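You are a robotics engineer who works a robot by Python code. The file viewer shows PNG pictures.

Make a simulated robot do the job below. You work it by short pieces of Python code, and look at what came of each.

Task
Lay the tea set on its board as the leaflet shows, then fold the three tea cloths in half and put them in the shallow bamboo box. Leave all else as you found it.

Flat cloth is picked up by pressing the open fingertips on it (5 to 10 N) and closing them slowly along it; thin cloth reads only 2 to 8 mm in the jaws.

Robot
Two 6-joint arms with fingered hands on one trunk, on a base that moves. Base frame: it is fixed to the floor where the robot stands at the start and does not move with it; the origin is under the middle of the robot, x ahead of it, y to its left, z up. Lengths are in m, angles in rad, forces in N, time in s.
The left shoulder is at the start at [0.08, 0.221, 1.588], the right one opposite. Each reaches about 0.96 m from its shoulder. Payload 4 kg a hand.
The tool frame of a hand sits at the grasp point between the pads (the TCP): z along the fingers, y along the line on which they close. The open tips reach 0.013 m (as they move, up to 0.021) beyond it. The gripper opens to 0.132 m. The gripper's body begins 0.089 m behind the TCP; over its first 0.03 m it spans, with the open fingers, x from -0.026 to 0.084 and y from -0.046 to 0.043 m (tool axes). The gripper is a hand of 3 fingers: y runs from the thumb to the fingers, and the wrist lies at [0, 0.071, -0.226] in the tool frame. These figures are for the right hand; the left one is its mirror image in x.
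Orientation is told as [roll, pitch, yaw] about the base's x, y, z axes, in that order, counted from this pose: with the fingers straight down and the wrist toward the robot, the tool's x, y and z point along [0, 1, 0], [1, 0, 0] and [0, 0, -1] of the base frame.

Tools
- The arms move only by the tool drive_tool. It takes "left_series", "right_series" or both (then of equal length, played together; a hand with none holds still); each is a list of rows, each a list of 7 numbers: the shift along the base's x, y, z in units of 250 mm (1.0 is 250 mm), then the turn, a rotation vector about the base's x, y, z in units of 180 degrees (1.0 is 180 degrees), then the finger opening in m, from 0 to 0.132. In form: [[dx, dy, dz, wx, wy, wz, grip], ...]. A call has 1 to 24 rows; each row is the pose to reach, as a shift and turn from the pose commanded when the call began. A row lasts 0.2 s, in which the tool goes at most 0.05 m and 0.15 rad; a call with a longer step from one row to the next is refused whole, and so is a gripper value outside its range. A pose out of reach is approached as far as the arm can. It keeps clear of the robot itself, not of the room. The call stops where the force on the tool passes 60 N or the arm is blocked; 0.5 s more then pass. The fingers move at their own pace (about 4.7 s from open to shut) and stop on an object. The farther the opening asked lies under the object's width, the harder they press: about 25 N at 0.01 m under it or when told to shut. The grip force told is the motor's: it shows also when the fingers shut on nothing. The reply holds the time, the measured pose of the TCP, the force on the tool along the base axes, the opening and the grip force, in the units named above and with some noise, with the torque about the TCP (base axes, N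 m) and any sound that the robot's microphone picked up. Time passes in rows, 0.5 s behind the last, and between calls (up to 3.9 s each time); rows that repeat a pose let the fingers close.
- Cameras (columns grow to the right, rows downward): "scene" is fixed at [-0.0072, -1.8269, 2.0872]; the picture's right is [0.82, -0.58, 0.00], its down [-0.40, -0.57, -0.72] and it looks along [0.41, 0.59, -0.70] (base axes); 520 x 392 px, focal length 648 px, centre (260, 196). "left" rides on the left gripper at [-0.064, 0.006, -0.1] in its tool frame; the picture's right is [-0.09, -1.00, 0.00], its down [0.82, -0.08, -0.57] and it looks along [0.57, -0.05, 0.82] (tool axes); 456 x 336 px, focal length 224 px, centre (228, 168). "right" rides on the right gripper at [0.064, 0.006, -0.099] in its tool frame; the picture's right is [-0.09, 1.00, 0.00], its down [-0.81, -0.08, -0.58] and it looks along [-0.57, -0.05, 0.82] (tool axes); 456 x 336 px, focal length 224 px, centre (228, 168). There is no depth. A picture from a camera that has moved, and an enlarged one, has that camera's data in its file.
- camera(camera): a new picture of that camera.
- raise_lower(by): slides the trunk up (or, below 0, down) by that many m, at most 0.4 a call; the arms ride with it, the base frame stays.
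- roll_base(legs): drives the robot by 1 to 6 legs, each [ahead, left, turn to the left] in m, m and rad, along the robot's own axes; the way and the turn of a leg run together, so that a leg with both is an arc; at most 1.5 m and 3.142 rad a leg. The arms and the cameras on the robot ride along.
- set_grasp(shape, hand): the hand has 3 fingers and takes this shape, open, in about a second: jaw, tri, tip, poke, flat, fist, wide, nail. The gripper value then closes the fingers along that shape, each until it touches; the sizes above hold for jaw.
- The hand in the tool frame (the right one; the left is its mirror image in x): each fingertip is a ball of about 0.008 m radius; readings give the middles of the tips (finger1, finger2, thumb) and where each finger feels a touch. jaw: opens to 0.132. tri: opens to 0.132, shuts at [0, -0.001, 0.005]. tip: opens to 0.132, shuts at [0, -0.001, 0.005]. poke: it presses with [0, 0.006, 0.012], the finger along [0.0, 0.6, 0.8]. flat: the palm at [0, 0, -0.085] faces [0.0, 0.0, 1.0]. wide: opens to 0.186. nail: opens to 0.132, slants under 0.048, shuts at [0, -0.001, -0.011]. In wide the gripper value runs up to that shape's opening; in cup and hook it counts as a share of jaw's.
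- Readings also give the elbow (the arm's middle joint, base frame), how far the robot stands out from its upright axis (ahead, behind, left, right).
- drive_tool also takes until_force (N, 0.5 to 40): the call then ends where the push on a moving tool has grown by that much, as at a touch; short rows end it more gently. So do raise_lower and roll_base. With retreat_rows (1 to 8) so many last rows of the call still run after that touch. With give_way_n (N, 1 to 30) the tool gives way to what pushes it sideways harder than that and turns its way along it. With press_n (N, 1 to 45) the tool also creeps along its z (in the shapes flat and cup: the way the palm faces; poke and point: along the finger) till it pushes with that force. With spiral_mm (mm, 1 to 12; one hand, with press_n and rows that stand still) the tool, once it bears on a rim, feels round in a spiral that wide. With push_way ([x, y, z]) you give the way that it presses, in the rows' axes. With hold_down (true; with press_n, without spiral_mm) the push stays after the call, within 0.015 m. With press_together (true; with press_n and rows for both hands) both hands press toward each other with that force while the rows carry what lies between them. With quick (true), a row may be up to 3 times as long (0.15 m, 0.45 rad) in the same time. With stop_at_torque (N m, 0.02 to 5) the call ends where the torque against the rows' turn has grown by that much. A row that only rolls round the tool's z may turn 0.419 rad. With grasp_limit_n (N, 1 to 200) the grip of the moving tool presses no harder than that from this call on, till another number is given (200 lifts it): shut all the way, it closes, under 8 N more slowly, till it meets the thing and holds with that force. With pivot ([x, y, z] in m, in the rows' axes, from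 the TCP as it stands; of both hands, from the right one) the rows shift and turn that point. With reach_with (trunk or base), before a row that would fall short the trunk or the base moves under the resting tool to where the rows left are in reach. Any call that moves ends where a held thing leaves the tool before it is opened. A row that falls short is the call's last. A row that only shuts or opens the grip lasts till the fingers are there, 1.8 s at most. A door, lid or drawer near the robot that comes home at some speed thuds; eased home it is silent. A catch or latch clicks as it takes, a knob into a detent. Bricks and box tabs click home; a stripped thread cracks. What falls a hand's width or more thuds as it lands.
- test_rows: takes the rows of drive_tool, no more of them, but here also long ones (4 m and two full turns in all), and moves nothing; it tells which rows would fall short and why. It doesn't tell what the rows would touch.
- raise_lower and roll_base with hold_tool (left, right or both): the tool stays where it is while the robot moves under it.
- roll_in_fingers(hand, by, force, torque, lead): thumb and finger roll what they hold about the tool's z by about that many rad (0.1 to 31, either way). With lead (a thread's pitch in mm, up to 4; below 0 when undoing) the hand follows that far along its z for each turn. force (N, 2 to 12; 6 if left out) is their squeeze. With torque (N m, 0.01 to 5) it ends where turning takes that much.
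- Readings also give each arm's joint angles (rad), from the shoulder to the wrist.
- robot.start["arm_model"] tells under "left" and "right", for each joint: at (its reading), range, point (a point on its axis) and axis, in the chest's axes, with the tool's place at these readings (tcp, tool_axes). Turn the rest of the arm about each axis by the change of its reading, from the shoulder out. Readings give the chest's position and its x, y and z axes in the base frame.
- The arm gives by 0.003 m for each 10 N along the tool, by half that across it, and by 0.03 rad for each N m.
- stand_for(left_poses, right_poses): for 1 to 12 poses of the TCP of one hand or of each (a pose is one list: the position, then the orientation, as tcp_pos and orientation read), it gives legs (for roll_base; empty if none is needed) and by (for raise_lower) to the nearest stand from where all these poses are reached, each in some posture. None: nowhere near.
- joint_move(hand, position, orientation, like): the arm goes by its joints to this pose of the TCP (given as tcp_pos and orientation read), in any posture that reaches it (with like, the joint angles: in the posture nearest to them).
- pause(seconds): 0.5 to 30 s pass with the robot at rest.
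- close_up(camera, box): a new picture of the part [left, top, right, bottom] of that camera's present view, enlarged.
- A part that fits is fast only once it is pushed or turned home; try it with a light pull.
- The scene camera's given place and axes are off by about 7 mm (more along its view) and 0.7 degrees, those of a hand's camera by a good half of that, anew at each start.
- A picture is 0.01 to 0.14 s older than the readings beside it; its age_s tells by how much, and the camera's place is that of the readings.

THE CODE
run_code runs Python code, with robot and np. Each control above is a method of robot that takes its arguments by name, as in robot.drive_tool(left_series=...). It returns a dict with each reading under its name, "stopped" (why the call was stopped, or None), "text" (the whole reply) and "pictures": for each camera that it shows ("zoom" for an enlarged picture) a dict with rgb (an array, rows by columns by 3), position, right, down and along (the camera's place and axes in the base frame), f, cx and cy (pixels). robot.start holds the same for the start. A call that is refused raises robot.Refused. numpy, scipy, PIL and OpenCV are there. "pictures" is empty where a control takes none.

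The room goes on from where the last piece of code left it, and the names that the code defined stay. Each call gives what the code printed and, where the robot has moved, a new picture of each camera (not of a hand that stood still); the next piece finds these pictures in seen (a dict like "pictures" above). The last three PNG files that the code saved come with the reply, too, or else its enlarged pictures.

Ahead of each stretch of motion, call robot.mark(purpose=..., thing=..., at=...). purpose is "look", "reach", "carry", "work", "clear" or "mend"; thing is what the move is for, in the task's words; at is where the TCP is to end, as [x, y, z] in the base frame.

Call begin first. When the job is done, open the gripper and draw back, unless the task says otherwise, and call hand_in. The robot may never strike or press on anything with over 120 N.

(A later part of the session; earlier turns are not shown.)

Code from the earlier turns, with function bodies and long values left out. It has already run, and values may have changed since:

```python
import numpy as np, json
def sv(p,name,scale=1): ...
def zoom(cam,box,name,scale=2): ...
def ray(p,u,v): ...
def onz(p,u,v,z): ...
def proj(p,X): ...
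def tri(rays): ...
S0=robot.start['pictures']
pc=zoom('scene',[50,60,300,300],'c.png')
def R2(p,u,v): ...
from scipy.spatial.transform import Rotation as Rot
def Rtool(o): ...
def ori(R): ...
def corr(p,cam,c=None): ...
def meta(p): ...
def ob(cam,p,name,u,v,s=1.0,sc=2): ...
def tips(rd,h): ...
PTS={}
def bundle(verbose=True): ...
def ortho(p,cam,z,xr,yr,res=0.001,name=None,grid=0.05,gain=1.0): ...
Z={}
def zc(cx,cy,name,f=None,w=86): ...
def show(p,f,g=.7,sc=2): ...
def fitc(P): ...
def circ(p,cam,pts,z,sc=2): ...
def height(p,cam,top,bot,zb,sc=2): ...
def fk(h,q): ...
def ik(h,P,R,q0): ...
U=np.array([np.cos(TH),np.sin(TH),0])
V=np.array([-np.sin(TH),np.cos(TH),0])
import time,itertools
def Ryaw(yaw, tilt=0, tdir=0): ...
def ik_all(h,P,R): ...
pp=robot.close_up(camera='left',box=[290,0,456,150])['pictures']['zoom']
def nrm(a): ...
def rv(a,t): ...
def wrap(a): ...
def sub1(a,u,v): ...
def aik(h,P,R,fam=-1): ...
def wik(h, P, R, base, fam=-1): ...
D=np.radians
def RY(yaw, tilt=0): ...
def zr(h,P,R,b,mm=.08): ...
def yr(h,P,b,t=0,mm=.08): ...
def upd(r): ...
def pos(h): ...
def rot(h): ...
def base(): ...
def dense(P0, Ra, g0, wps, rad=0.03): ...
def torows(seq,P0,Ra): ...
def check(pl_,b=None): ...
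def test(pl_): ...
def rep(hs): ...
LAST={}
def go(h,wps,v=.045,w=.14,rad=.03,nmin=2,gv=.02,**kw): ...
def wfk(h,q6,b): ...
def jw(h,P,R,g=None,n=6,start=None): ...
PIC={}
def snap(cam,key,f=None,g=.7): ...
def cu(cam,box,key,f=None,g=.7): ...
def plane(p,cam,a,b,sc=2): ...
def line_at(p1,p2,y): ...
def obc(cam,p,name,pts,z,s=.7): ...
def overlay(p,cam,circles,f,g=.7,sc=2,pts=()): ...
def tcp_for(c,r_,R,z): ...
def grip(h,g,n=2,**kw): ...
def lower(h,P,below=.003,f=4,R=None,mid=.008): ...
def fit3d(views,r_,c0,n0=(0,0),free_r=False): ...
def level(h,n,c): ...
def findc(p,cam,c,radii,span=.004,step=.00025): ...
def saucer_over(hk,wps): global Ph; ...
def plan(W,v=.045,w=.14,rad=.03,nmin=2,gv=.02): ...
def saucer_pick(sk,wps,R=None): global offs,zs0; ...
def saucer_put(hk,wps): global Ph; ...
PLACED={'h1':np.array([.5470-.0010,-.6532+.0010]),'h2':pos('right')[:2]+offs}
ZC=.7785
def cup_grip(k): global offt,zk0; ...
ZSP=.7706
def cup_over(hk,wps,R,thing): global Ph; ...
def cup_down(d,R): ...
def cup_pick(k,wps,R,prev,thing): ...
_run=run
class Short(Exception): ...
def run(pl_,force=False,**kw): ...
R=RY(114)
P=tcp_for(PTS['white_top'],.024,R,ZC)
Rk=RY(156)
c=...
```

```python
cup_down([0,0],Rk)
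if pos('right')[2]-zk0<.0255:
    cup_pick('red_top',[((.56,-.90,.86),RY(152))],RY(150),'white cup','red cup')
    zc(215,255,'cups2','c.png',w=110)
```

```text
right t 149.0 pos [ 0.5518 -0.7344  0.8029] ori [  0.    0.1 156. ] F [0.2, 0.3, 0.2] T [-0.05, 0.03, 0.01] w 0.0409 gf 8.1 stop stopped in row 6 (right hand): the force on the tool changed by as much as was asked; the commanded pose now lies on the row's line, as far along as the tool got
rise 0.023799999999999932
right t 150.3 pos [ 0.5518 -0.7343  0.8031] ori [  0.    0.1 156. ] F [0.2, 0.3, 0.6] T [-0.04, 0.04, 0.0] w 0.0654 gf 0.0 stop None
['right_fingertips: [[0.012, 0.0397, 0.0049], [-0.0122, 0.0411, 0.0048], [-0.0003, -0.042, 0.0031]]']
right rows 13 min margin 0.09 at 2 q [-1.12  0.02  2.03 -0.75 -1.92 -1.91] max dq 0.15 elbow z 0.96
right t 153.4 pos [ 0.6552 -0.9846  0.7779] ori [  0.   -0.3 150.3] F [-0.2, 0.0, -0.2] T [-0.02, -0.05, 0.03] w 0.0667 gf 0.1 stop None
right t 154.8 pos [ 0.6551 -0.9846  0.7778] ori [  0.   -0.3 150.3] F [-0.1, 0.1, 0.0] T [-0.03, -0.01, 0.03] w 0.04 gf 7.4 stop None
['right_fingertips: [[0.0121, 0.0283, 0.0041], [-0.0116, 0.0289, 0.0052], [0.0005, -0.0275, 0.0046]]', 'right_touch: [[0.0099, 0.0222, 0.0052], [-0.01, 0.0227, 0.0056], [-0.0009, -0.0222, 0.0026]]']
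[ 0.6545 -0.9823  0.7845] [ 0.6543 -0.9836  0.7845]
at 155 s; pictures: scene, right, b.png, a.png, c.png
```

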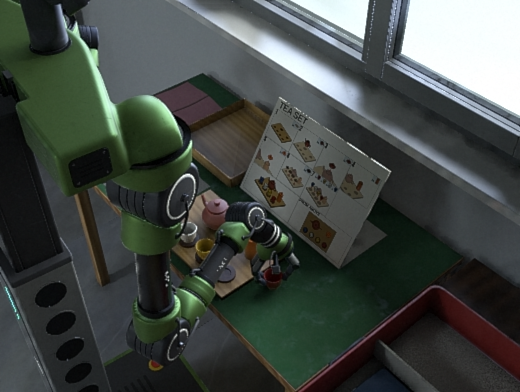

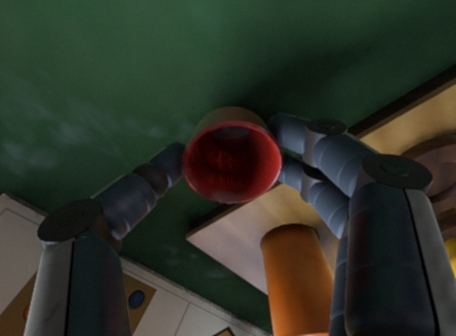

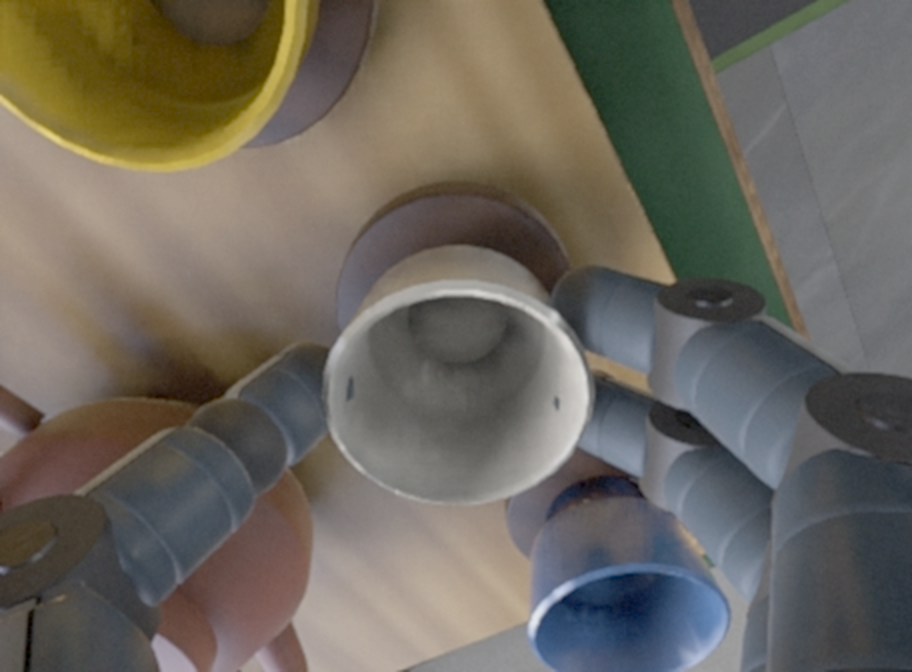

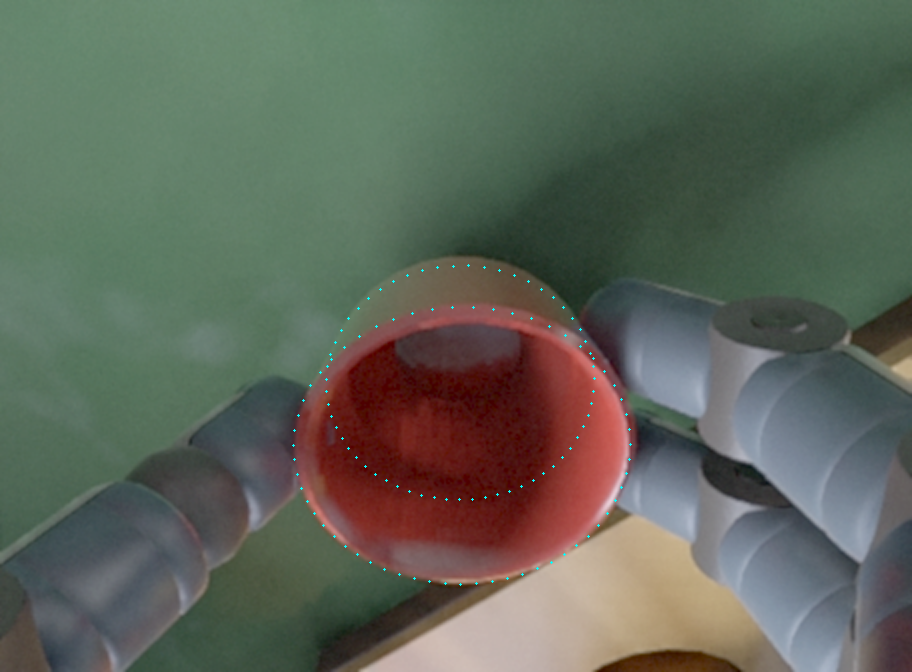

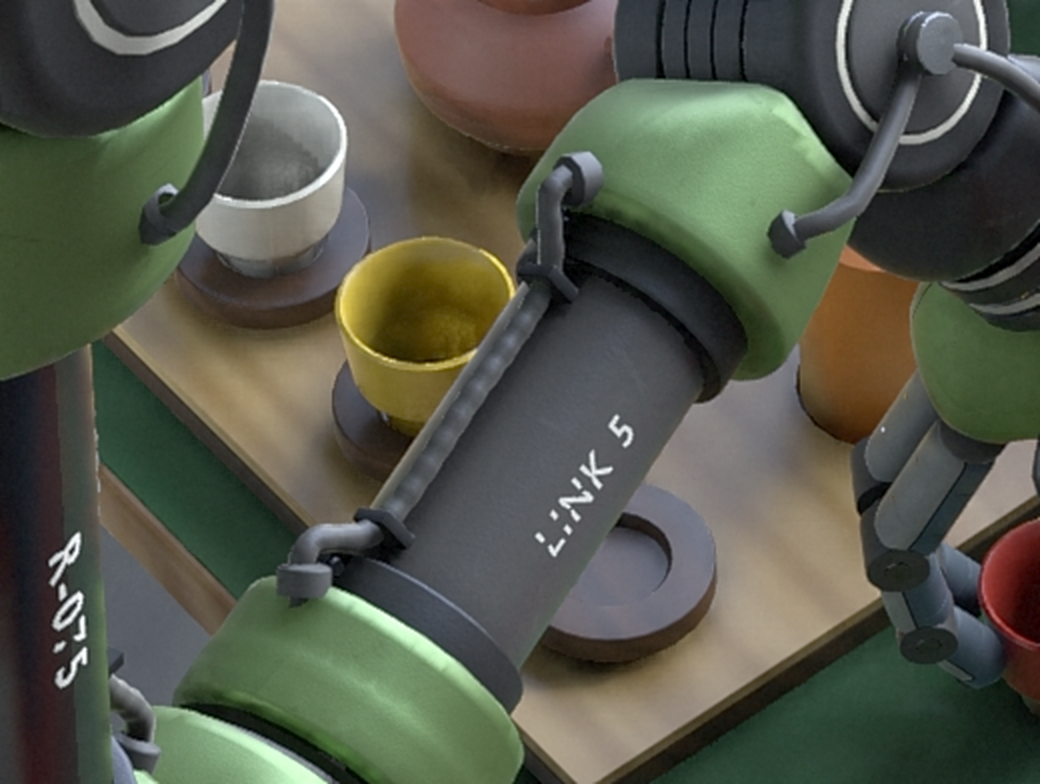

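```python
s=findc(Z['saucers'],'scene',[*PLACED['h4'],ZSP],[.0288,.0168]); print(s,PLACED['h4']); PLACED['h4']=(PLACED['h4']+s[:2])/2
Rk=RY(153)
c,s=cup_over('h4',[(pos('right')+[-.003,0,.075],RY(151))],Rk,'red cup')
overlay(PIC['ov'],'right',[(*c,.0251),(*PLACED['h4'],ZSP,.0288),(*PLACED['h4'],ZSP,.0168)],'a.png',.55)
```

```text
[ 0.5641 -0.8918  0.7706] [ 0.5639 -0.8915]
right rows 8 min margin 0.26 at 5 q [-0.86 -0.26  2.26 -0.68 -1.75 -2.03] max dq 0.13 elbow z 0.96
right t 156.9 pos [ 0.5648 -0.8938  0.8195] ori [  0.1  -0.1 152.8] F [-0.4, 0.0, -0.1] T [-0.01, -0.07, 0.02] w 0.04 gf 7.9 stop None
cup [ 0.564  -0.8921  0.8263] saucer [ 0.563  -0.8936  0.7706] planned [ 0.564  -0.8916]
at 157 s; pictures: scene, right, a.png
```

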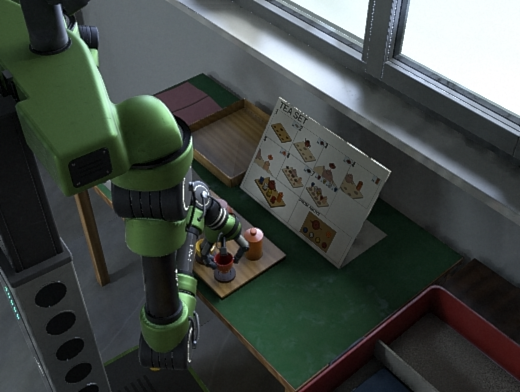

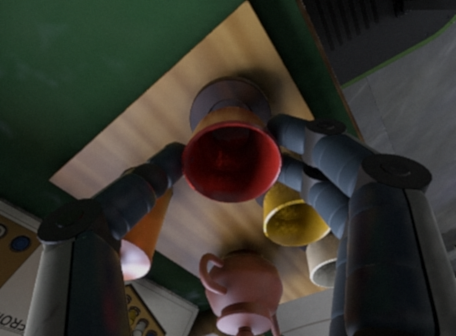

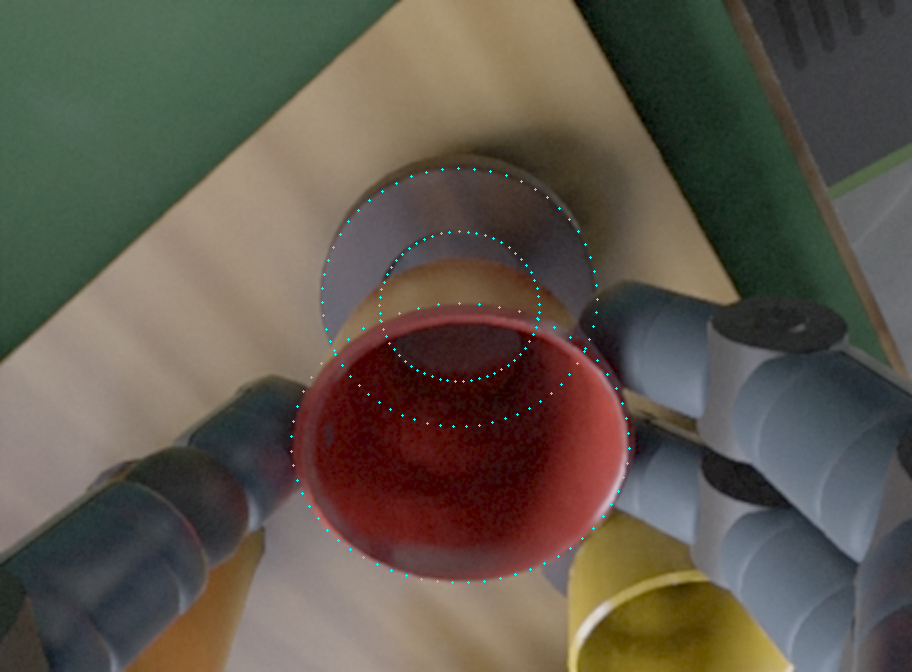

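```python
cup_down([0,0],Rk)
ortho(PIC['l2a'],'left',.742,(.40,1.12),(-.68,.02),.0008,'a.png',.05,1.2)
ortho(pc,'scene',.742,(.40,1.12),(-.68,.02),.0008,'c.png',.05,1.3)
q=corr(PIC['s1a'],'scene')
print('box height',height(PIC['s1a'],'scene',(966,614),(966,666),.741))
for n,uv in [('NL',(673,377)),('NR',(966,614)),('FL',(1036,203))]: print(n,onz(q,uv[0]/2,uv[1]/2,.778))
for n,uv in [('greyNL',(265,621)),('greyFR',(859,662)),('beigeNR',(243,608)),('greyFm',(750,549))]: PTS[n]=onz(q,uv[0]/2,uv[1]/2,.742)
PTS['pinkFR']=onz(corr(PIC['r1a'],'right'),205/2,379/2,.742)
CL={'beige':['beigeNL','beigefar','beigeFR','beigeNR'],'pink':['pinknear','pinkFL','pinkFR','pinkNR'],'grey':['greyNL','greyFL','greyFR','greycorner']}
for k,v in CL.items():
    P=np.array([PTS[n][:2] for n in v]); print(k,P.tolist(),np.linalg.norm(P-np.roll(P,-1,0),axis=1))
```

```text
right t 159.1 pos [ 0.5652 -0.894   0.8022] ori [  0.1  -0.1 152.8] F [-0.3, -0.1, 0.0] T [0.0, -0.04, 0.01] w 0.0403 gf 8.1 stop stopped in row 7 (right hand): the force on the tool changed by as much as was asked; the commanded pose now lies on the row's line, as far along as the tool got
rise 0.024399999999999977
box height [ 0.7769 -0.6043  0.7818]
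NL [ 0.7555 -0.3101  0.778 ]
NR [ 0.7797 -0.6011  0.778 ]
FL [ 1.0469 -0.2893  0.778 ]
beige [[0.4432553457915841, -0.0658243581428649], [0.6946127274613612, -0.054614451414758666], [0.7079395006854772, -0.3016976631431562], [0.45588038809129655, -0.31097757792275726]] [0.2516 0.2474 0.2522 0.2455]
pink [[0.717076867618667, -0.04580604223313543], [0.9692012359123688, -0.03392358334992372], [0.9827263416489638, -0.2825956571410546], [0.7297033749170714, -0.2925659037834618]] [0.2524 0.249  0.2532 0.2471]
grey [[0.46141914714216387, -0.3292147468005613], [0.7137098116864586, -0.3189331528776786], [0.7270596737190059, -0.5654126415379699], [0.477011280172788, -0.5773763040778871]] [0.2525 0.2468 0.2503 0.2487]
at 159 s; pictures: scene, right, b.png, a.png, c.png
```

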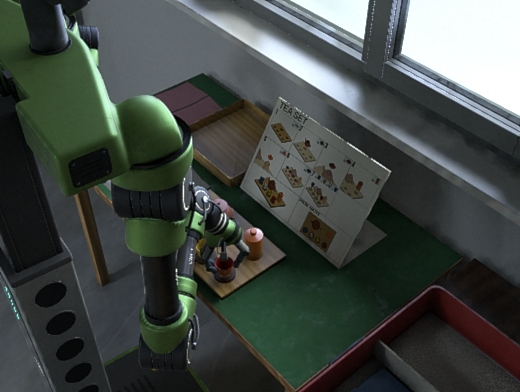

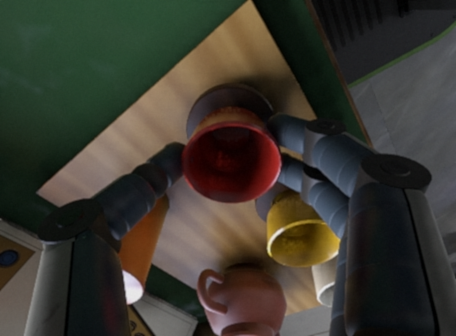

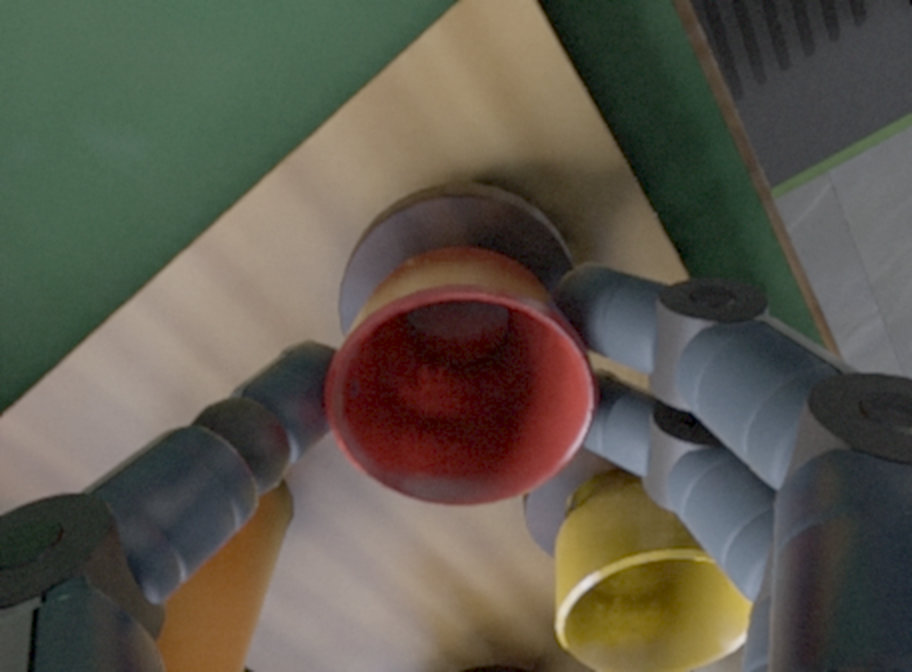

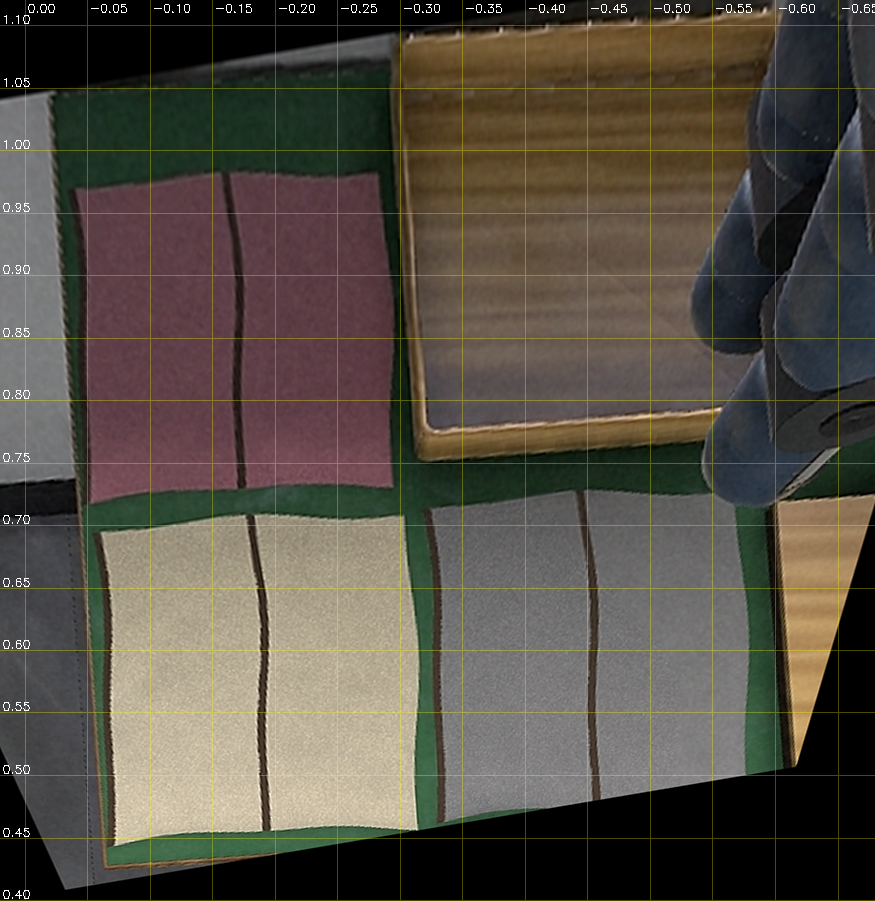

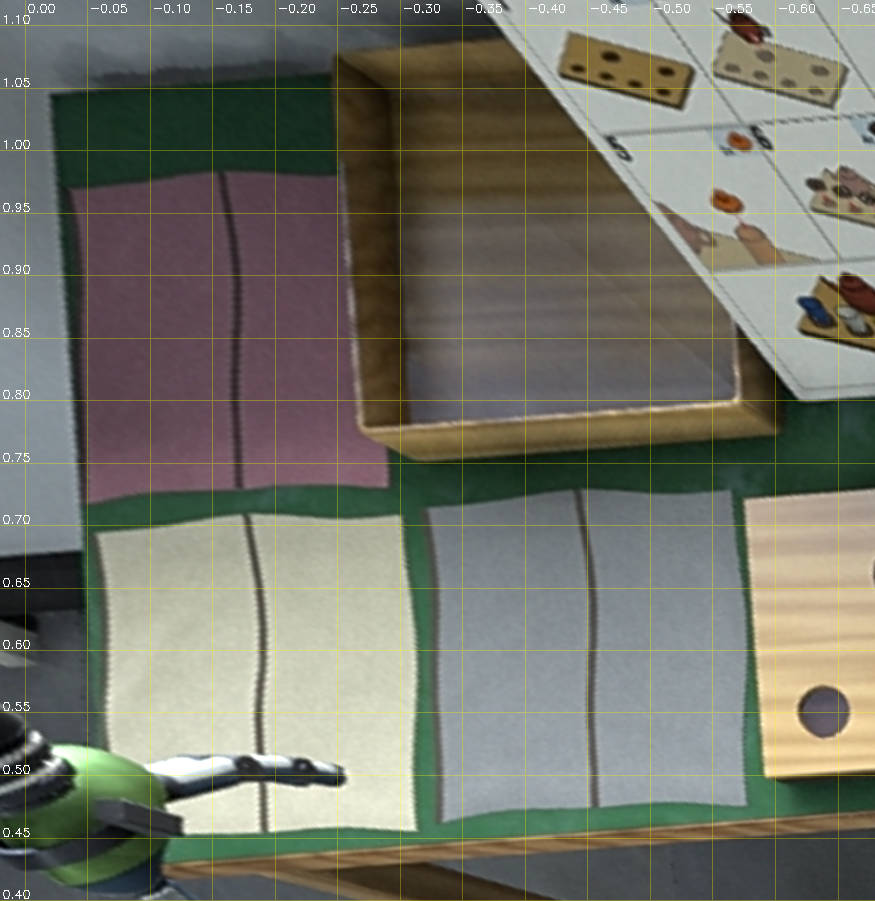

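```python
def T2W(u,v,z): return U*u+V*v+np.array([0,0,z])
def W2T(P): return np.array([np.dot(P,U),np.dot(P,V),P[2]])
MID={'beige':(PTS['beigeNm'],PTS['beigeFm']),'pink':(PTS['pinkNm'],PTS['pinkFm']),'grey':(PTS['greyline'],PTS['greyFm'])}
for k,v in MID.items(): print(k,W2T(v[0]),W2T(v[1]),W2T(np.mean([PTS[n] for n in CL[k]],0)))
def segd(a,b,c,d):
    s=np.linspace(0,1,7)[:,None]; A=a+(b-a)*s; e=d-c; t=np.clip(((A-c)@e)/max(e@e,1e-9),0,1); return np.linalg.norm(A-(c+t[:,None]*e),axis=1).min()
def caps(h,P,R,b):
    q,m,e,W=wik(h,P,R,b); Rz=Rot.from_euler('z',b[2]).as_matrix(); S=np.array([b[0],b[1],b[3]])+Rz@np.array([.08,.221 if h=='left' else -.221,0])
    sx=-1 if h=='left' else 1; cam=P+R@[sx*.064,.006,-.1]; palm=P+R@[0,0,-.125]
    return m,q,[(S,e,.06),(e,W,.048),(W,W,.065),(W,palm,.05),(cam,cam,.018),(palm,P,.03)]
def pairscore(PL,RL,PR,RR,b):
    ml,ql,cl=caps('left',PL,RL,b); mr,qr,cr=caps('right',PR,RR,b)
    if min(ml,mr)<0: return min(ml,mr),0,0
    d=min(segd(a1,b1,a2,b2)-r1-r2 for a1,b1,r1 in cl for a2,b2,r2 in cr)
    body=min(ql[1],qr[1])
    return min(ml,mr),d,body
def pair(u,v,z,far,yl,yr,th=2.6,tilt=0,half=.09):
    d=np.array([np.cos(D(th)),np.sin(D(th)),0]); C=T2W(u,v,z); Rt=Rot.from_rotvec(-d*D(tilt)).as_matrix(); s=1 if far=='left' else -1
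    return C+s*half*d,Rt@RY(yl+th),C-s*half*d,Rt@RY(yr+th)
def posesets(far,yl,yr):
    S={}
    for k,(u,v) in {'beige':(.56,-.228),'pink':(.835,-.228),'grey':(.56,-.492)}.items():
        S[k]=[pair(u,v,.752,far,yl,yr),pair(u,v,.90,far,yl,yr)]
    S['box']=[pair(.8735,-.56,.87,far,yl,yr,4.35,10),pair(.8735,-.46,.77,far,yl,yr,4.35,30)]
    return S
t=time.time();RES=[]
for far,yl,yr in [('left',90,-90),('right',90,-90),('left',-90,-90),('right',90,90),('left',90,90),('right',-90,-90)]:
    S=posesets(far,yl,yr); best=[]
    for bx in [.15,.2,.25,.3,.35]:
      for by in [-.5,-.43,-.36]:
        for hd in [-30,-15,0,15,30]:
          for bz in [1.3,1.36,1.42,1.48]:
            b=(bx,by,D(hd),bz); sc={}
            for k,ps in S.items():
                sc[k]=min(min(wik('left',p[0],p[1],b)[1],wik('right',p[2],p[3],b)[1]) for p in ps)
            RES.append((far,yl,yr,b,sc)); best.append((min(sc.values()),b,sc))
    best.sort(key=lambda x:-x[0]); print(far,yl,yr,np.round(best[0][1],2),{k:round(float(v),2) for k,v in best[0][2].items()},time.time()-t)
```

```text
beige [ 0.4398 -0.2261  0.7422] [ 0.6929 -0.2315  0.7421] [ 0.5599 -0.2264  0.7421]
pink [ 0.7141 -0.2265  0.7422] [ 0.9678 -0.2323  0.7421] [ 0.8348 -0.2277  0.7421]
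grey [ 0.4394 -0.4914  0.7421] [ 0.6926 -0.4957  0.742 ] [ 0.5591 -0.4916  0.7421]
left 90 -90 [ 0.35 -0.36 -0.26  1.42] {'beige': 0.08, 'pink': 0.13, 'grey': 0.17, 'box': 0.27} 1.0060343742370605
right 90 -90 [ 0.35 -0.36  0.52  1.42] {'beige': 0.2, 'pink': 0.19, 'grey': 0.18, 'box': 0.21} 2.1047537326812744
left -90 -90 [ 0.35 -0.36 -0.26  1.48] {'beige': 0.05, 'pink': -0.17, 'grey': -0.32, 'box': -0.2} 3.188283920288086
right 90 90 [ 0.35 -0.36  0.52  1.42] {'beige': -0.51, 'pink': -0.23, 'grey': -0.21, 'box': -0.2} 4.280559062957764
left 90 90 [ 0.35 -0.36  0.    1.42] {'beige': -0.54, 'pink': -0.2, 'grey': -0.47, 'box': -0.3} 5.386980056762695
right -90 -90 [ 0.35 -0.43  0.52  1.48] {'beige': 0.14, 'pink': -0.28, 'grey': -0.32, 'box': 0.02} 6.521299123764038
at 159 s; pictures: none, as the robot has not moved
```

```python
X,e=tri([R2(corr(pp,'left'),360,447),R2(corr(PIC['r1'],'right'),740,144)]); print('estop',X,e)
zb=X[2]-.01; q=corr(pp,'left')
for uv in [(262,300),(258,440),(275,510),(330,560),(480,572),(620,582),(720,545)]: print('outline',onz(q,uv[0]/2,uv[1]/2,zb))
for uv in [(228,340),(222,420),(240,490)]: print('skirt',onz(q,uv[0]/2,uv[1]/2,.08))
print('column',onz(q,600/2,467/2,zb),onz(q,782/2,95/2,zb))
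q=corr(pc,'scene')
for uv in [(277,730),(290,740),(306,728)]: print('leg foot',onz(q,uv[0]/2,uv[1]/2,0))
show(S0['scene'],'a.png',.5)
```

```text
estop [0.1558 0.1289 0.2686] [0.0003519990663843674, 0.000351999066384519]
outline [0.2668 0.0273 0.2586]
outline [0.2373 0.1336 0.2586]
outline [0.2042 0.1922 0.2586]
outline [0.1404 0.234  0.2586]
outline [0.0007 0.2341 0.2586]
outline [-0.1312  0.233   0.2586]
outline [-0.2019  0.1909  0.2586]
skirt [0.2228 0.0954 0.08  ]
skirt [0.2073 0.1705 0.08  ]
skirt [0.1682 0.24   0.08  ]
column [-0.0593  0.1316  0.2586] [-0.0537 -0.1329  0.2586]
leg foot [ 0.4547 -0.0939  0.    ]
leg foot [ 0.4608 -0.1178  0.    ]
leg foot [ 0.4855 -0.1123  0.    ]
at 159 s; pictures: a.png
```

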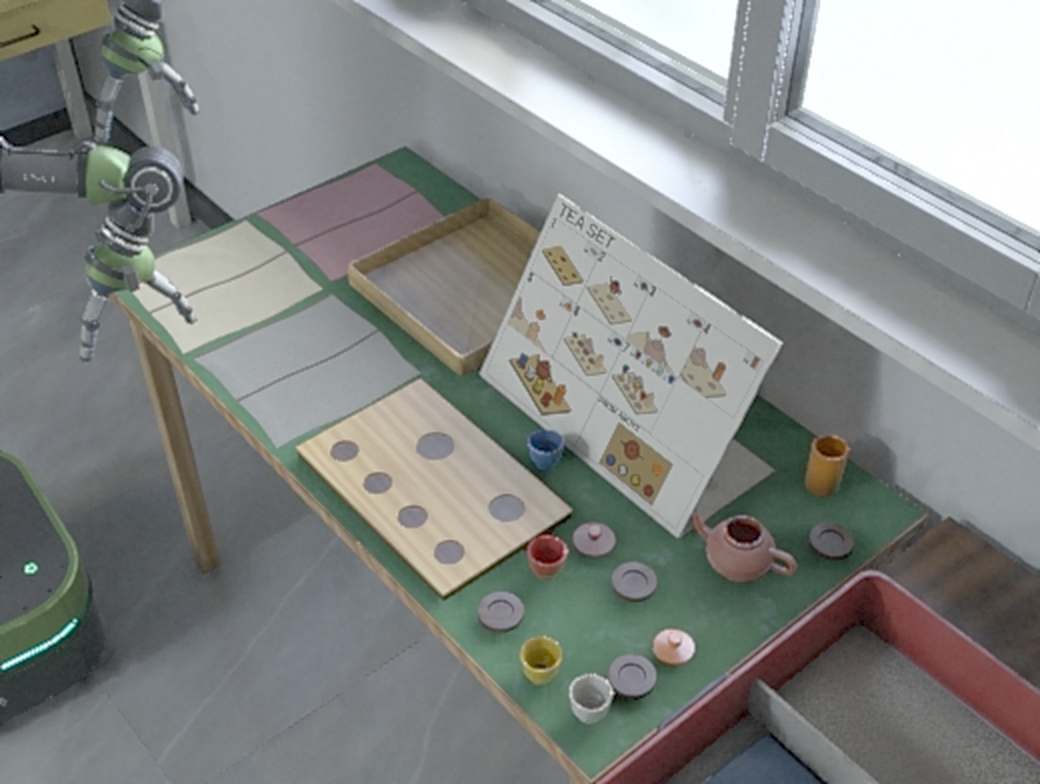

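```python
def legclear(b):
    out=[]
    for L in [(.457,-.125),(.49,-.122)]:
        d=Rot.from_euler('z',-b[2]).apply([L[0]-b[0],L[1]-b[1],0])[:2]; e=np.abs(d)-[.29-.1,.26-.1]
        out.append(np.linalg.norm(np.maximum(e,0))+min(e.max(),0)-.1)
    return min(out)
t=time.time()
for far in ['left','right']:
    S=posesets(far,90,-90); best=[]
    for bx in [.2,.25,.28,.31,.34,.37]:
      for by in [-.5,-.46,-.43,-.40,-.37]:
        for hd in [-35,-25,-18,-10,0,10,20,30]:
            if legclear((bx,by,D(hd)))<.035: continue
            sc={}
            for k,ps in S.items():
                sc[k]=[min(min(wik('left',p[0],p[1],(bx,by,D(hd),bz))[1],wik('right',p[2],p[3],(bx,by,D(hd),bz))[1]) for p in ps) for bz in np.arange(1.24,1.59,.04)]
            M=np.array(list(sc.values())); best.append((M.min(0).max(),M.max(1).min(),(bx,by,hd),1.24+.04*M.min(0).argmax(),1.24+.04*M.argmax(1)))
    for key in (0,1):
        best.sort(key=lambda x:-x[key])
        for x in best[:4]: print(far,key,round(x[0],2),round(x[1],2),x[2],round(x[3],2),x[4])
print(time.time()-t)
```

```text
left 0 -0.07 0.1 (0.37, -0.43, -10) 1.44 [1.56 1.44 1.56 1.4 ]
left 0 -0.09 0.06 (0.37, -0.43, 0) 1.4 [1.56 1.44 1.56 1.4 ]
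left 0 -0.13 0.04 (0.34, -0.4, -18) 1.4 [1.56 1.4  1.56 1.4 ]
left 0 -0.14 0.13 (0.31, -0.4, -10) 1.36 [1.56 1.4  1.56 1.36]
left 1 -0.17 0.16 (0.34, -0.43, 0) 1.36 [1.56 1.44 1.56 1.36]
left 1 -0.14 0.13 (0.31, -0.4, -10) 1.36 [1.56 1.4  1.56 1.36]
left 1 -0.21 0.12 (0.31, -0.46, 0) 1.36 [1.52 1.4  1.56 1.32]
left 1 -0.07 0.1 (0.37, -0.43, -10) 1.44 [1.56 1.44 1.56 1.4 ]
right 0 -0.2 -0.04 (0.28, -0.46, 30) 1.36 [1.52 1.32 1.56 1.36]
right 0 -0.2 0.03 (0.25, -0.43, 30) 1.32 [1.52 1.32 1.56 1.32]
right 0 -0.24 0.08 (0.2, -0.4, 30) 1.28 [1.52 1.28 1.52 1.24]
right 0 -0.24 -0.09 (0.2, -0.37, 30) 1.24 [1.52 1.28 1.52 1.24]
right 1 -0.24 0.08 (0.2, -0.4, 30) 1.28 [1.52 1.28 1.52 1.24]
right 1 -0.2 0.03 (0.25, -0.43, 30) 1.32 [1.52 1.32 1.56 1.32]
right 1 -0.25 -0.01 (0.2, -0.43, 30) 1.28 [1.52 1.24 1.52 1.24]
right 1 -0.2 -0.04 (0.28, -0.46, 30) 1.36 [1.52 1.32 1.56 1.36]
10.017936706542969
at 159 s; pictures: none, as the robot has not moved
```

```python
S=posesets('left',90,-90)
S['box']=[pair(.8735,-.60,.87,'left',90,-90,4.35,15),pair(.8735,-.56,.90,'left',90,-90,4.35,0),pair(.8735,-.43,.77,'left',90,-90,4.35,25)]
for k,ps in S.items():
  for hd in [0,-15]:
    best=[]
    for bx in np.arange(-.05,.38,.04):
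      for by in np.arange(-.62,.0,.05):
            b=(bx,by,D(hd),1.337)
            if legclear(b)<.04: continue
            m=min(min(wik('left',p[0],p[1],b)[1],wik('right',p[2],p[3],b)[1]) for p in ps)
            best.append((m,b))
    best.sort(key=lambda x:-x[0])
    for m,b in best[:3]: print(k,hd,np.round(b[:2],2),round(m,2),np.round([pairscore(*p,b) for p in ps],2).min(0),wik('left',*ps[0][:2],b)[0].round(1),wik('right',*ps[0][2:],b)[0].round(1))
```

```text
beige 0 [-0.01 -0.27] 0.3 [0.3  0.02 0.26] [-0.1  0.7  0.7  0.7 -1.4  1.6] [-0.5  0.3  1.4  0.6 -1.4  2. ]
beige 0 [-0.01 -0.22] 0.25 [0.25 0.03 0.2 ] [-0.2  0.7  0.7  0.7 -1.3  1.6] [-0.4  0.2  1.5  0.7 -1.4  1.9]
beige 0 [-0.01 -0.32] 0.25 [0.25 0.01 0.34] [-0.   0.7  0.8  0.7 -1.4  1.5] [-0.6  0.3  1.3  0.6 -1.3  2. ]
beige -15 [-0.05 -0.22] 0.31 [0.31 0.02 0.5 ] [ 0.1  0.6  0.8  0.7 -1.4  1.6] [-0.6  0.5  1.   0.7 -1.3  1.8]
beige -15 [-0.05 -0.17] 0.26 [0.26 0.04 0.44] [ 0.   0.7  0.8  0.7 -1.3  1.7] [-0.5  0.4  1.1  0.7 -1.4  1.7]
beige -15 [-0.01 -0.22] 0.26 [0.26 0.02 0.37] [ 0.1  0.5  1.1  0.7 -1.4  1.7] [-0.6  0.4  1.2  0.7 -1.4  1.9]
pink 0 [ 0.27 -0.47] 0.09 [ 0.09 -0.03  0.69] [ 0.3  0.7  0.6  0.7 -1.5  1.3] [-0.8  0.8  0.6  0.6 -0.9  2.1]
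pink 0 [ 0.31 -0.47] 0.02 [ 0.02 -0.04  0.56] [ 0.3  0.6  0.9  0.7 -1.7  1.3] [-0.9  0.6  0.8  0.6 -1.   2.2]
pink 0 [ 0.31 -0.52] -0.03 [-0.03  0.    0.  ] [ 0.4  0.6  0.8  0.7 -1.7  1.3] [-0.9  0.9  0.3  0.7 -0.7  2.1]
pink -15 [ 0.31 -0.42] -0.05 [-0.05 -0.01  0.  ] [ 0.5  0.4  1.3  0.7 -1.8  1.4] [-1.   0.7  0.7  0.6 -1.   2.1]
pink -15 [ 0.35 -0.42] -0.1 [-0.1  -0.02  0.  ] [ 0.6  0.2  1.4  0.7 -1.8  1.4] [-1.1  0.6  0.9  0.6 -1.   2.2]
pink -15 [ 0.27 -0.42] -0.11 [-0.11 -0.04  0.  ] [ 0.5  0.5  1.1  0.7 -1.7  1.4] [-1.   0.9  0.2  0.8 -0.8  1.8]
grey 0 [ 0.03 -0.52] 0.29 [0.29 0.02 0.19] [-0.1  0.6  0.9  0.7 -1.4  1.6] [-0.5  0.2  1.5  0.6 -1.4  2. ]
grey 0 [-0.01 -0.57] 0.25 [0.25 0.02 0.37] [-0.   0.8  0.5  0.7 -1.3  1.5] [-0.5  0.4  1.2  0.6 -1.3  2. ]
grey 0 [-0.01 -0.62] 0.25 [0.25 0.   0.46] [ 0.   0.8  0.5  0.7 -1.4  1.4] [-0.6  0.5  1.1  0.6 -1.2  2. ]
grey -15 [-0.05 -0.47] 0.33 [0.33 0.03 0.55] [ 0.1  0.7  0.6  0.7 -1.3  1.6] [-0.6  0.5  1.   0.7 -1.3  1.7]
grey -15 [-0.05 -0.52] 0.3 [0.3  0.02 0.62] [ 0.2  0.7  0.7  0.7 -1.4  1.6] [-0.7  0.6  0.8  0.7 -1.3  1.8]
grey -15 [-0.01 -0.47] 0.29 [0.29 0.03 0.42] [ 0.1  0.5  1.   0.7 -1.4  1.7] [-0.6  0.4  1.2  0.7 -1.4  1.8]
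box 0 [ 0.35 -0.62] 0.22 [ 0.22 -0.03  0.34] [-0.   0.5  1.2  1.  -1.6  1.8] [-0.6  0.4  1.6  0.4 -1.7  2.2]
box 0 [ 0.35 -0.57] 0.2 [ 0.2  -0.02  0.28] [-0.1  0.5  1.2  0.9 -1.6  1.8] [-0.5  0.3  1.7  0.4 -1.8  2.2]
box 0 [ 0.35 -0.52] 0.15 [ 0.15 -0.    0.22] [-0.2  0.6  1.2  0.9 -1.5  1.9] [-0.4  0.2  1.8  0.4 -1.9  2.1]
box -15 [ 0.35 -0.52] 0.2 [ 0.2  -0.01  0.37] [ 0.1  0.4  1.5  0.9 -1.6  1.9] [-0.7  0.4  1.6  0.4 -1.8  2.1]
box -15 [ 0.31 -0.47] 0.18 [0.18 0.01 0.42] [ 0.   0.5  1.3  0.9 -1.5  1.9] [-0.6  0.4  1.5  0.4 -1.8  1.9]
box -15 [ 0.27 -0.42] 0.17 [0.17 0.02 0.5 ] [-0.   0.7  1.   0.9 -1.3  1.9] [-0.5  0.5  1.4  0.5 -1.8  1.8]
at 159 s; pictures: none, as the robot has not moved
```

```python
from scipy.optimize import minimize
def pair2(u,v,z,far,yl,yr,th,tl=0,tr=0,half=.092):
    d=np.array([np.cos(D(th)),np.sin(D(th)),0]); C=T2W(u,v,z); s=1 if far=='left' else -1
    return C+s*half*d,Rot.from_rotvec(-d*D(tl)).as_matrix()@RY(yl+th),C-s*half*d,Rot.from_rotvec(-d*D(tr)).as_matrix()@RY(yr+th)
def ps2(k,far,yl,yr):
    if k=='box': return [pair2(.8735,-.58,.87,far,yl,yr,4.35,20,10),pair2(.8735,-.45,.77,far,yl,yr,4.35,25,20)]
    u,v={'beige':(.56,-.228),'pink':(.835,-.228),'grey':(.56,-.492)}[k]
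    return [pair2(u,v,.752,far,yl,yr,2.6),pair2(u,v,.89,far,yl,yr,2.6,10,0)]
def full_score(ps,b):
    out=[]
    for p in ps:
        ml,ql,cl=caps('left',p[0],p[1],b); mr,qr,cr=caps('right',p[2],p[3],b)
        d=min(segd(a1,b1,a2,b2)-r1-r2 for a1,b1,r1 in cl[1:4] for a2,b2,r2 in cr[1:4])
        out.append([ml/.15,mr/.15,(d+.02)/.04])
    return np.r_[np.min(out,0),legclear(b)/.05]
t=time.time()
for far,x0 in [('left',[.3,-.42,-.2,1.32,1,-1]),('right',[.22,-.42,.5,1.28,1,-1])]:
  for ks in [['pink'],['box'],['pink','box']]:
    def f(x):
        yl=90+12*np.tanh(x[4]);yr=-90+12*np.tanh(x[5])
        return -full_score(sum([ps2(k,far,yl,yr) for k in ks],[]),x[:4]).min()+10*max(0,x[0]-.37)
    s=minimize(f,x0,method='Nelder-Mead',options=dict(maxfev=500,initial_simplex=np.array(x0)+np.r_[np.zeros((1,6)),np.diag([.04,.04,.15,.04,.7,.7])]))
    x=s.x; yl=90+12*np.tanh(x[4]);yr=-90+12*np.tanh(x[5]); print(far,ks,x[:4].round(3),round(yl),round(yr),full_score(sum([ps2(k,far,yl,yr) for k in ks],[]),x[:4]).round(2),round(time.time()-t))
```

```text
left ['pink'] [ 0.217 -0.401 -0.101  1.349] 101 -100 [0.8 0.8 0.8 0.8] 1
left ['box'] [ 0.247 -0.423 -0.253  1.34 ] 101 -91 [1.63 1.63 1.63 1.63] 1
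left ['pink', 'box'] [ 0.247 -0.358 -0.312  1.366] 101 -101 [0.52 0.52 0.52 0.52] 3
right ['pink'] [ 0.139 -0.364  0.597  1.226] 102 -102 [2.14 2.14 2.14 2.14] 4
right ['box'] [ 0.359 -0.622  0.365  1.308] 102 -102 [1.93 1.89 1.92 3.6 ] 4
right ['pink', 'box'] [ 0.254 -0.434  0.55   1.348] 93 -95 [0.9 0.9 0.9 0.9] 6
at 159 s; pictures: none, as the robot has not moved
```

```python
YL,YR=100,-100
BS={'box':(.24,-.41,D(-9),1.337),'grey':(.03,-.50,D(-9),1.337),'beige':(.01,-.25,D(-9),1.337),'pink':(.24,-.41,D(-9),1.337)}
for k in BS: print(k,full_score(ps2(k,'left',YL,YR),BS[k]).round(2))
def remap(P,R,b,bn):
    Rz=Rot.from_euler('z',bn[2]-b[2]).as_matrix(); return Rz@(P-np.array([b[0],b[1],b[3]]))+np.array([bn[0],bn[1],bn[3]]),Rz@R
def test_at(poses,b):
    bn=base(); L=[(*remap(p[0],p[1],b,bn),.05) for p in poses]; Rr=[(*remap(p[2],p[3],b,bn),.05) for p in poses]
    up=(pos('right')+[0,0,.08],rot('right'))
    sl=[(pos('left'),rot('left'),.05)]+jw('left',L[0][0],L[0][1],.05,14)+L[1:]; sr=[(*up,.05)]+jw('right',Rr[0][0],Rr[0][1],.05,14,start=up)+Rr[1:]
    print('\n'.join(l for l in robot.test_rows(left_series=torows(sl,pos('left'),rot('left')),right_series=torows(sr,pos('right'),rot('right')))['text'].split('\n') if 'fingertips' not in l))
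g=ps2('grey','left',YL,YR); test_at([g[1],g[0],g[1]],BS['grey'])
g=ps2('beige','left',YL,YR); test_at([g[1],g[0],g[1]],BS['beige'])
g=ps2('pink','left',YL,YR); bx=ps2('box','left',YL,YR); test_at([g[1],g[0],g[1],bx[0],bx[1]],BS['box'])
```

```text
box [-1.38  1.86  1.9   1.11]
grey [2.69 2.64 1.46 4.54]
beige [2.57 2.76 1.36 2.69]
pink [1.54 1.67 0.41 1.11]
every row is in reach
every row is in reach
left hand would fall short: row 19 (row 19: the arm is stretched; short by 0.027 m and 0.017 rad; the last pose is in reach with the trunk moved by -0.15 m; with reach_with the robot looks for a place from which the rows are in reach)
at 159 s; pictures: scene
```

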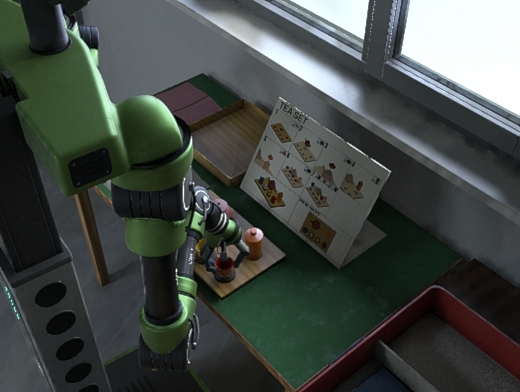

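```python
for b in [(.28,-.43,D(-12),1.337),(.275,-.42,D(-12),1.337),(.27,-.42,D(-10),1.337),(.29,-.44,D(-10),1.337)]:
    print(np.round(b,2),full_score(ps2('box','left',YL,YR),b).round(2),full_score(ps2('pink','left',YL,YR),b).round(2))
BS['box']=(.28,-.425,D(-10),1.337)
test_at([g[1],g[0],g[1],bx[0],bx[1]],BS['box'])
def roll_to(b,**kw):
    c=base(); th=b[2]-c[2]; d=Rot.from_euler('z',-(c[2]+th/2)).apply([b[0]-c[0],b[1]-c[1],0])/np.sinc(th/2/np.pi)
    r=upd(robot.roll_base(legs=[[float(d[0]),float(d[1]),float(th)]],**kw)); LAST['r']=r
    print('base',np.round(base(),4),'wanted',np.round(b,4),r['stopped']); rep(['left','right']); return r
robot.mark(purpose='clear',thing='red cup',at=list(pos('right')+[0,0,.10]))
grip('right',.064,1)
go('right',[(pos('right')+[0,0,.10],None,.064)],v=.035)
snap('right','done1','a.png',.6)
```

```text
[ 0.28 -0.43 -0.21  1.34] [3.31 1.8  1.62 1.5 ] [ 0.85  2.18 -0.15  1.5 ]
[ 0.28 -0.42 -0.21  1.34] [3.04 1.76 1.69 1.33] [ 0.96  2.42 -0.05  1.33]
[ 0.27 -0.42 -0.17  1.34] [2.27 1.73 1.72 1.26] [1.11 2.62 0.07 1.26]
[ 0.29 -0.44 -0.17  1.34] [3.45 1.75 1.58 1.58] [ 0.78  2.64 -0.21  1.58]
left hand would fall short: row 18 (row 18: the arm would meet the other arm; short by 0.315 m and 0.262 rad; another posture of the arm reaches the last pose; with reach_with the robot looks for a place from which the rows are in reach)
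right hand would fall short: row 17 (row 17: the arm would meet the other arm; short by 0.098 m and 0.0 rad; another posture of the arm reaches the last pose; with reach_with the robot looks for a place from which the rows are in reach)
right t 160.2 pos [ 0.5647 -0.8934  0.8018] ori [  0.1  -0.1 152.8] F [0.0, 0.1, 0.2] T [-0.02, 0.0, 0.02] w 0.0629 gf 0.0 stop None
['right_fingertips: [[0.0116, 0.0389, 0.0059], [-0.0126, 0.0386, 0.0048], [0.0003, -0.0403, 0.004]]']
right rows 5 min margin 0.12 at 4 q [-0.86 -0.18  2.37 -0.71 -1.89 -2.15] max dq 0.07 elbow z 0.96
right t 161.7 pos [ 0.565  -0.8934  0.9023] ori [  0.    0.  152.8] F [0.0, -0.2, -0.3] T [0.04, -0.04, 0.01] w 0.0632 gf 0.1 stop None
at 162 s; pictures: scene, right, a.png
```

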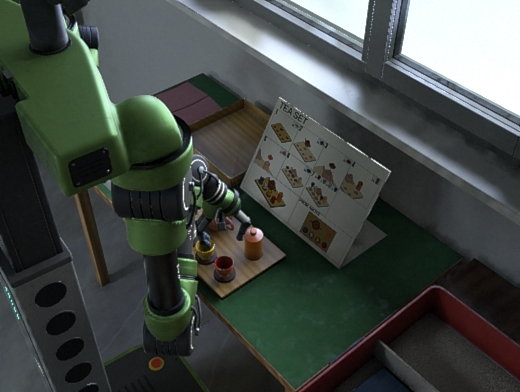

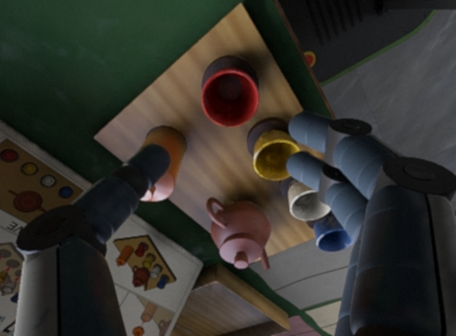

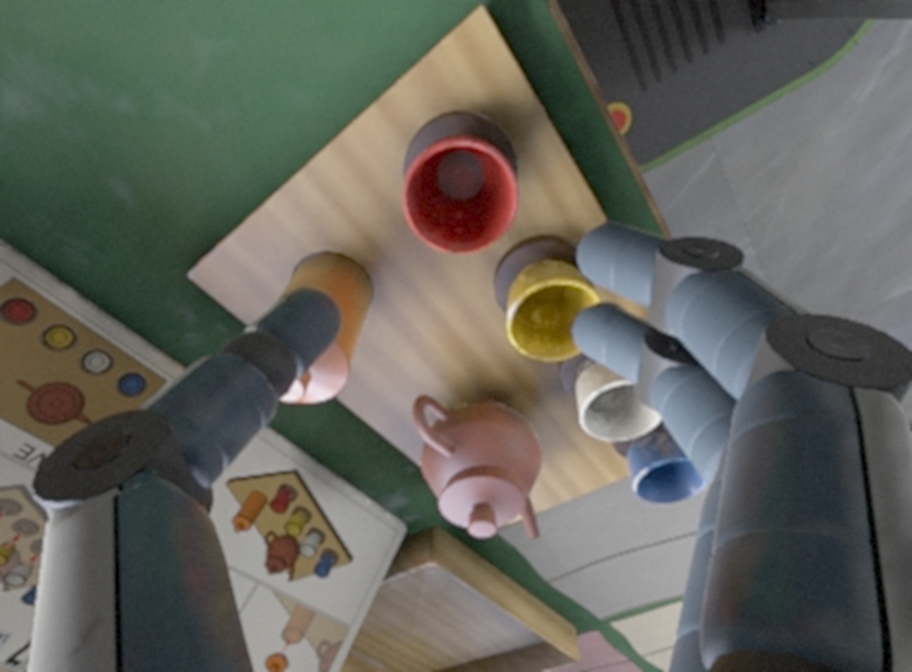

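```python
def pinch_poses(k,z,half=.092):
    a,b=MID[k]; c=np.mean([PTS[n] for n in CL[k]],0); d=nrm(np.r_[(b-a)[:2],0]); th=np.degrees(np.arctan2(d[1],d[0]))
    m=(a+b)/2; n=np.array([-d[1],d[0],0]); m=m+n*.5*((c-m)@n); m[2]=z
    return m+half*d,RY(YL+th),m-half*d,RY(YR+th)
g=pinch_poses('grey',.80); print(g[0],g[2])
robot.mark(purpose='reach',thing='grey tea cloth',at=list(g[2]))
roll_to(BS['grey'])
zc(225,245,'teaset','a.png',w=150)
```

```text
[ 0.6936 -0.4428  0.8   ] [ 0.5099 -0.4537  0.8   ]
base [ 0.0288 -0.4974 -0.1544  1.3373] wanted [ 0.03   -0.5    -0.1571  1.337 ] None
left t 164.7 pos [0.3909 0.0746 0.9612] ori [ -0.1  -0.3 -93.9] F [0.7, 0.1, -0.3] T [-0.01, 0.12, 0.04] w 0.1318 gf 0.1 stop None
right t 164.7 pos [ 0.3377 -0.5926  0.9024] ori [  0.1   0.  144.2] F [-0.5, -0.2, -0.3] T [0.03, -0.12, 0.01] w 0.0632 gf 0.0 stop None
at 165 s; pictures: scene, right, left, a.png
```

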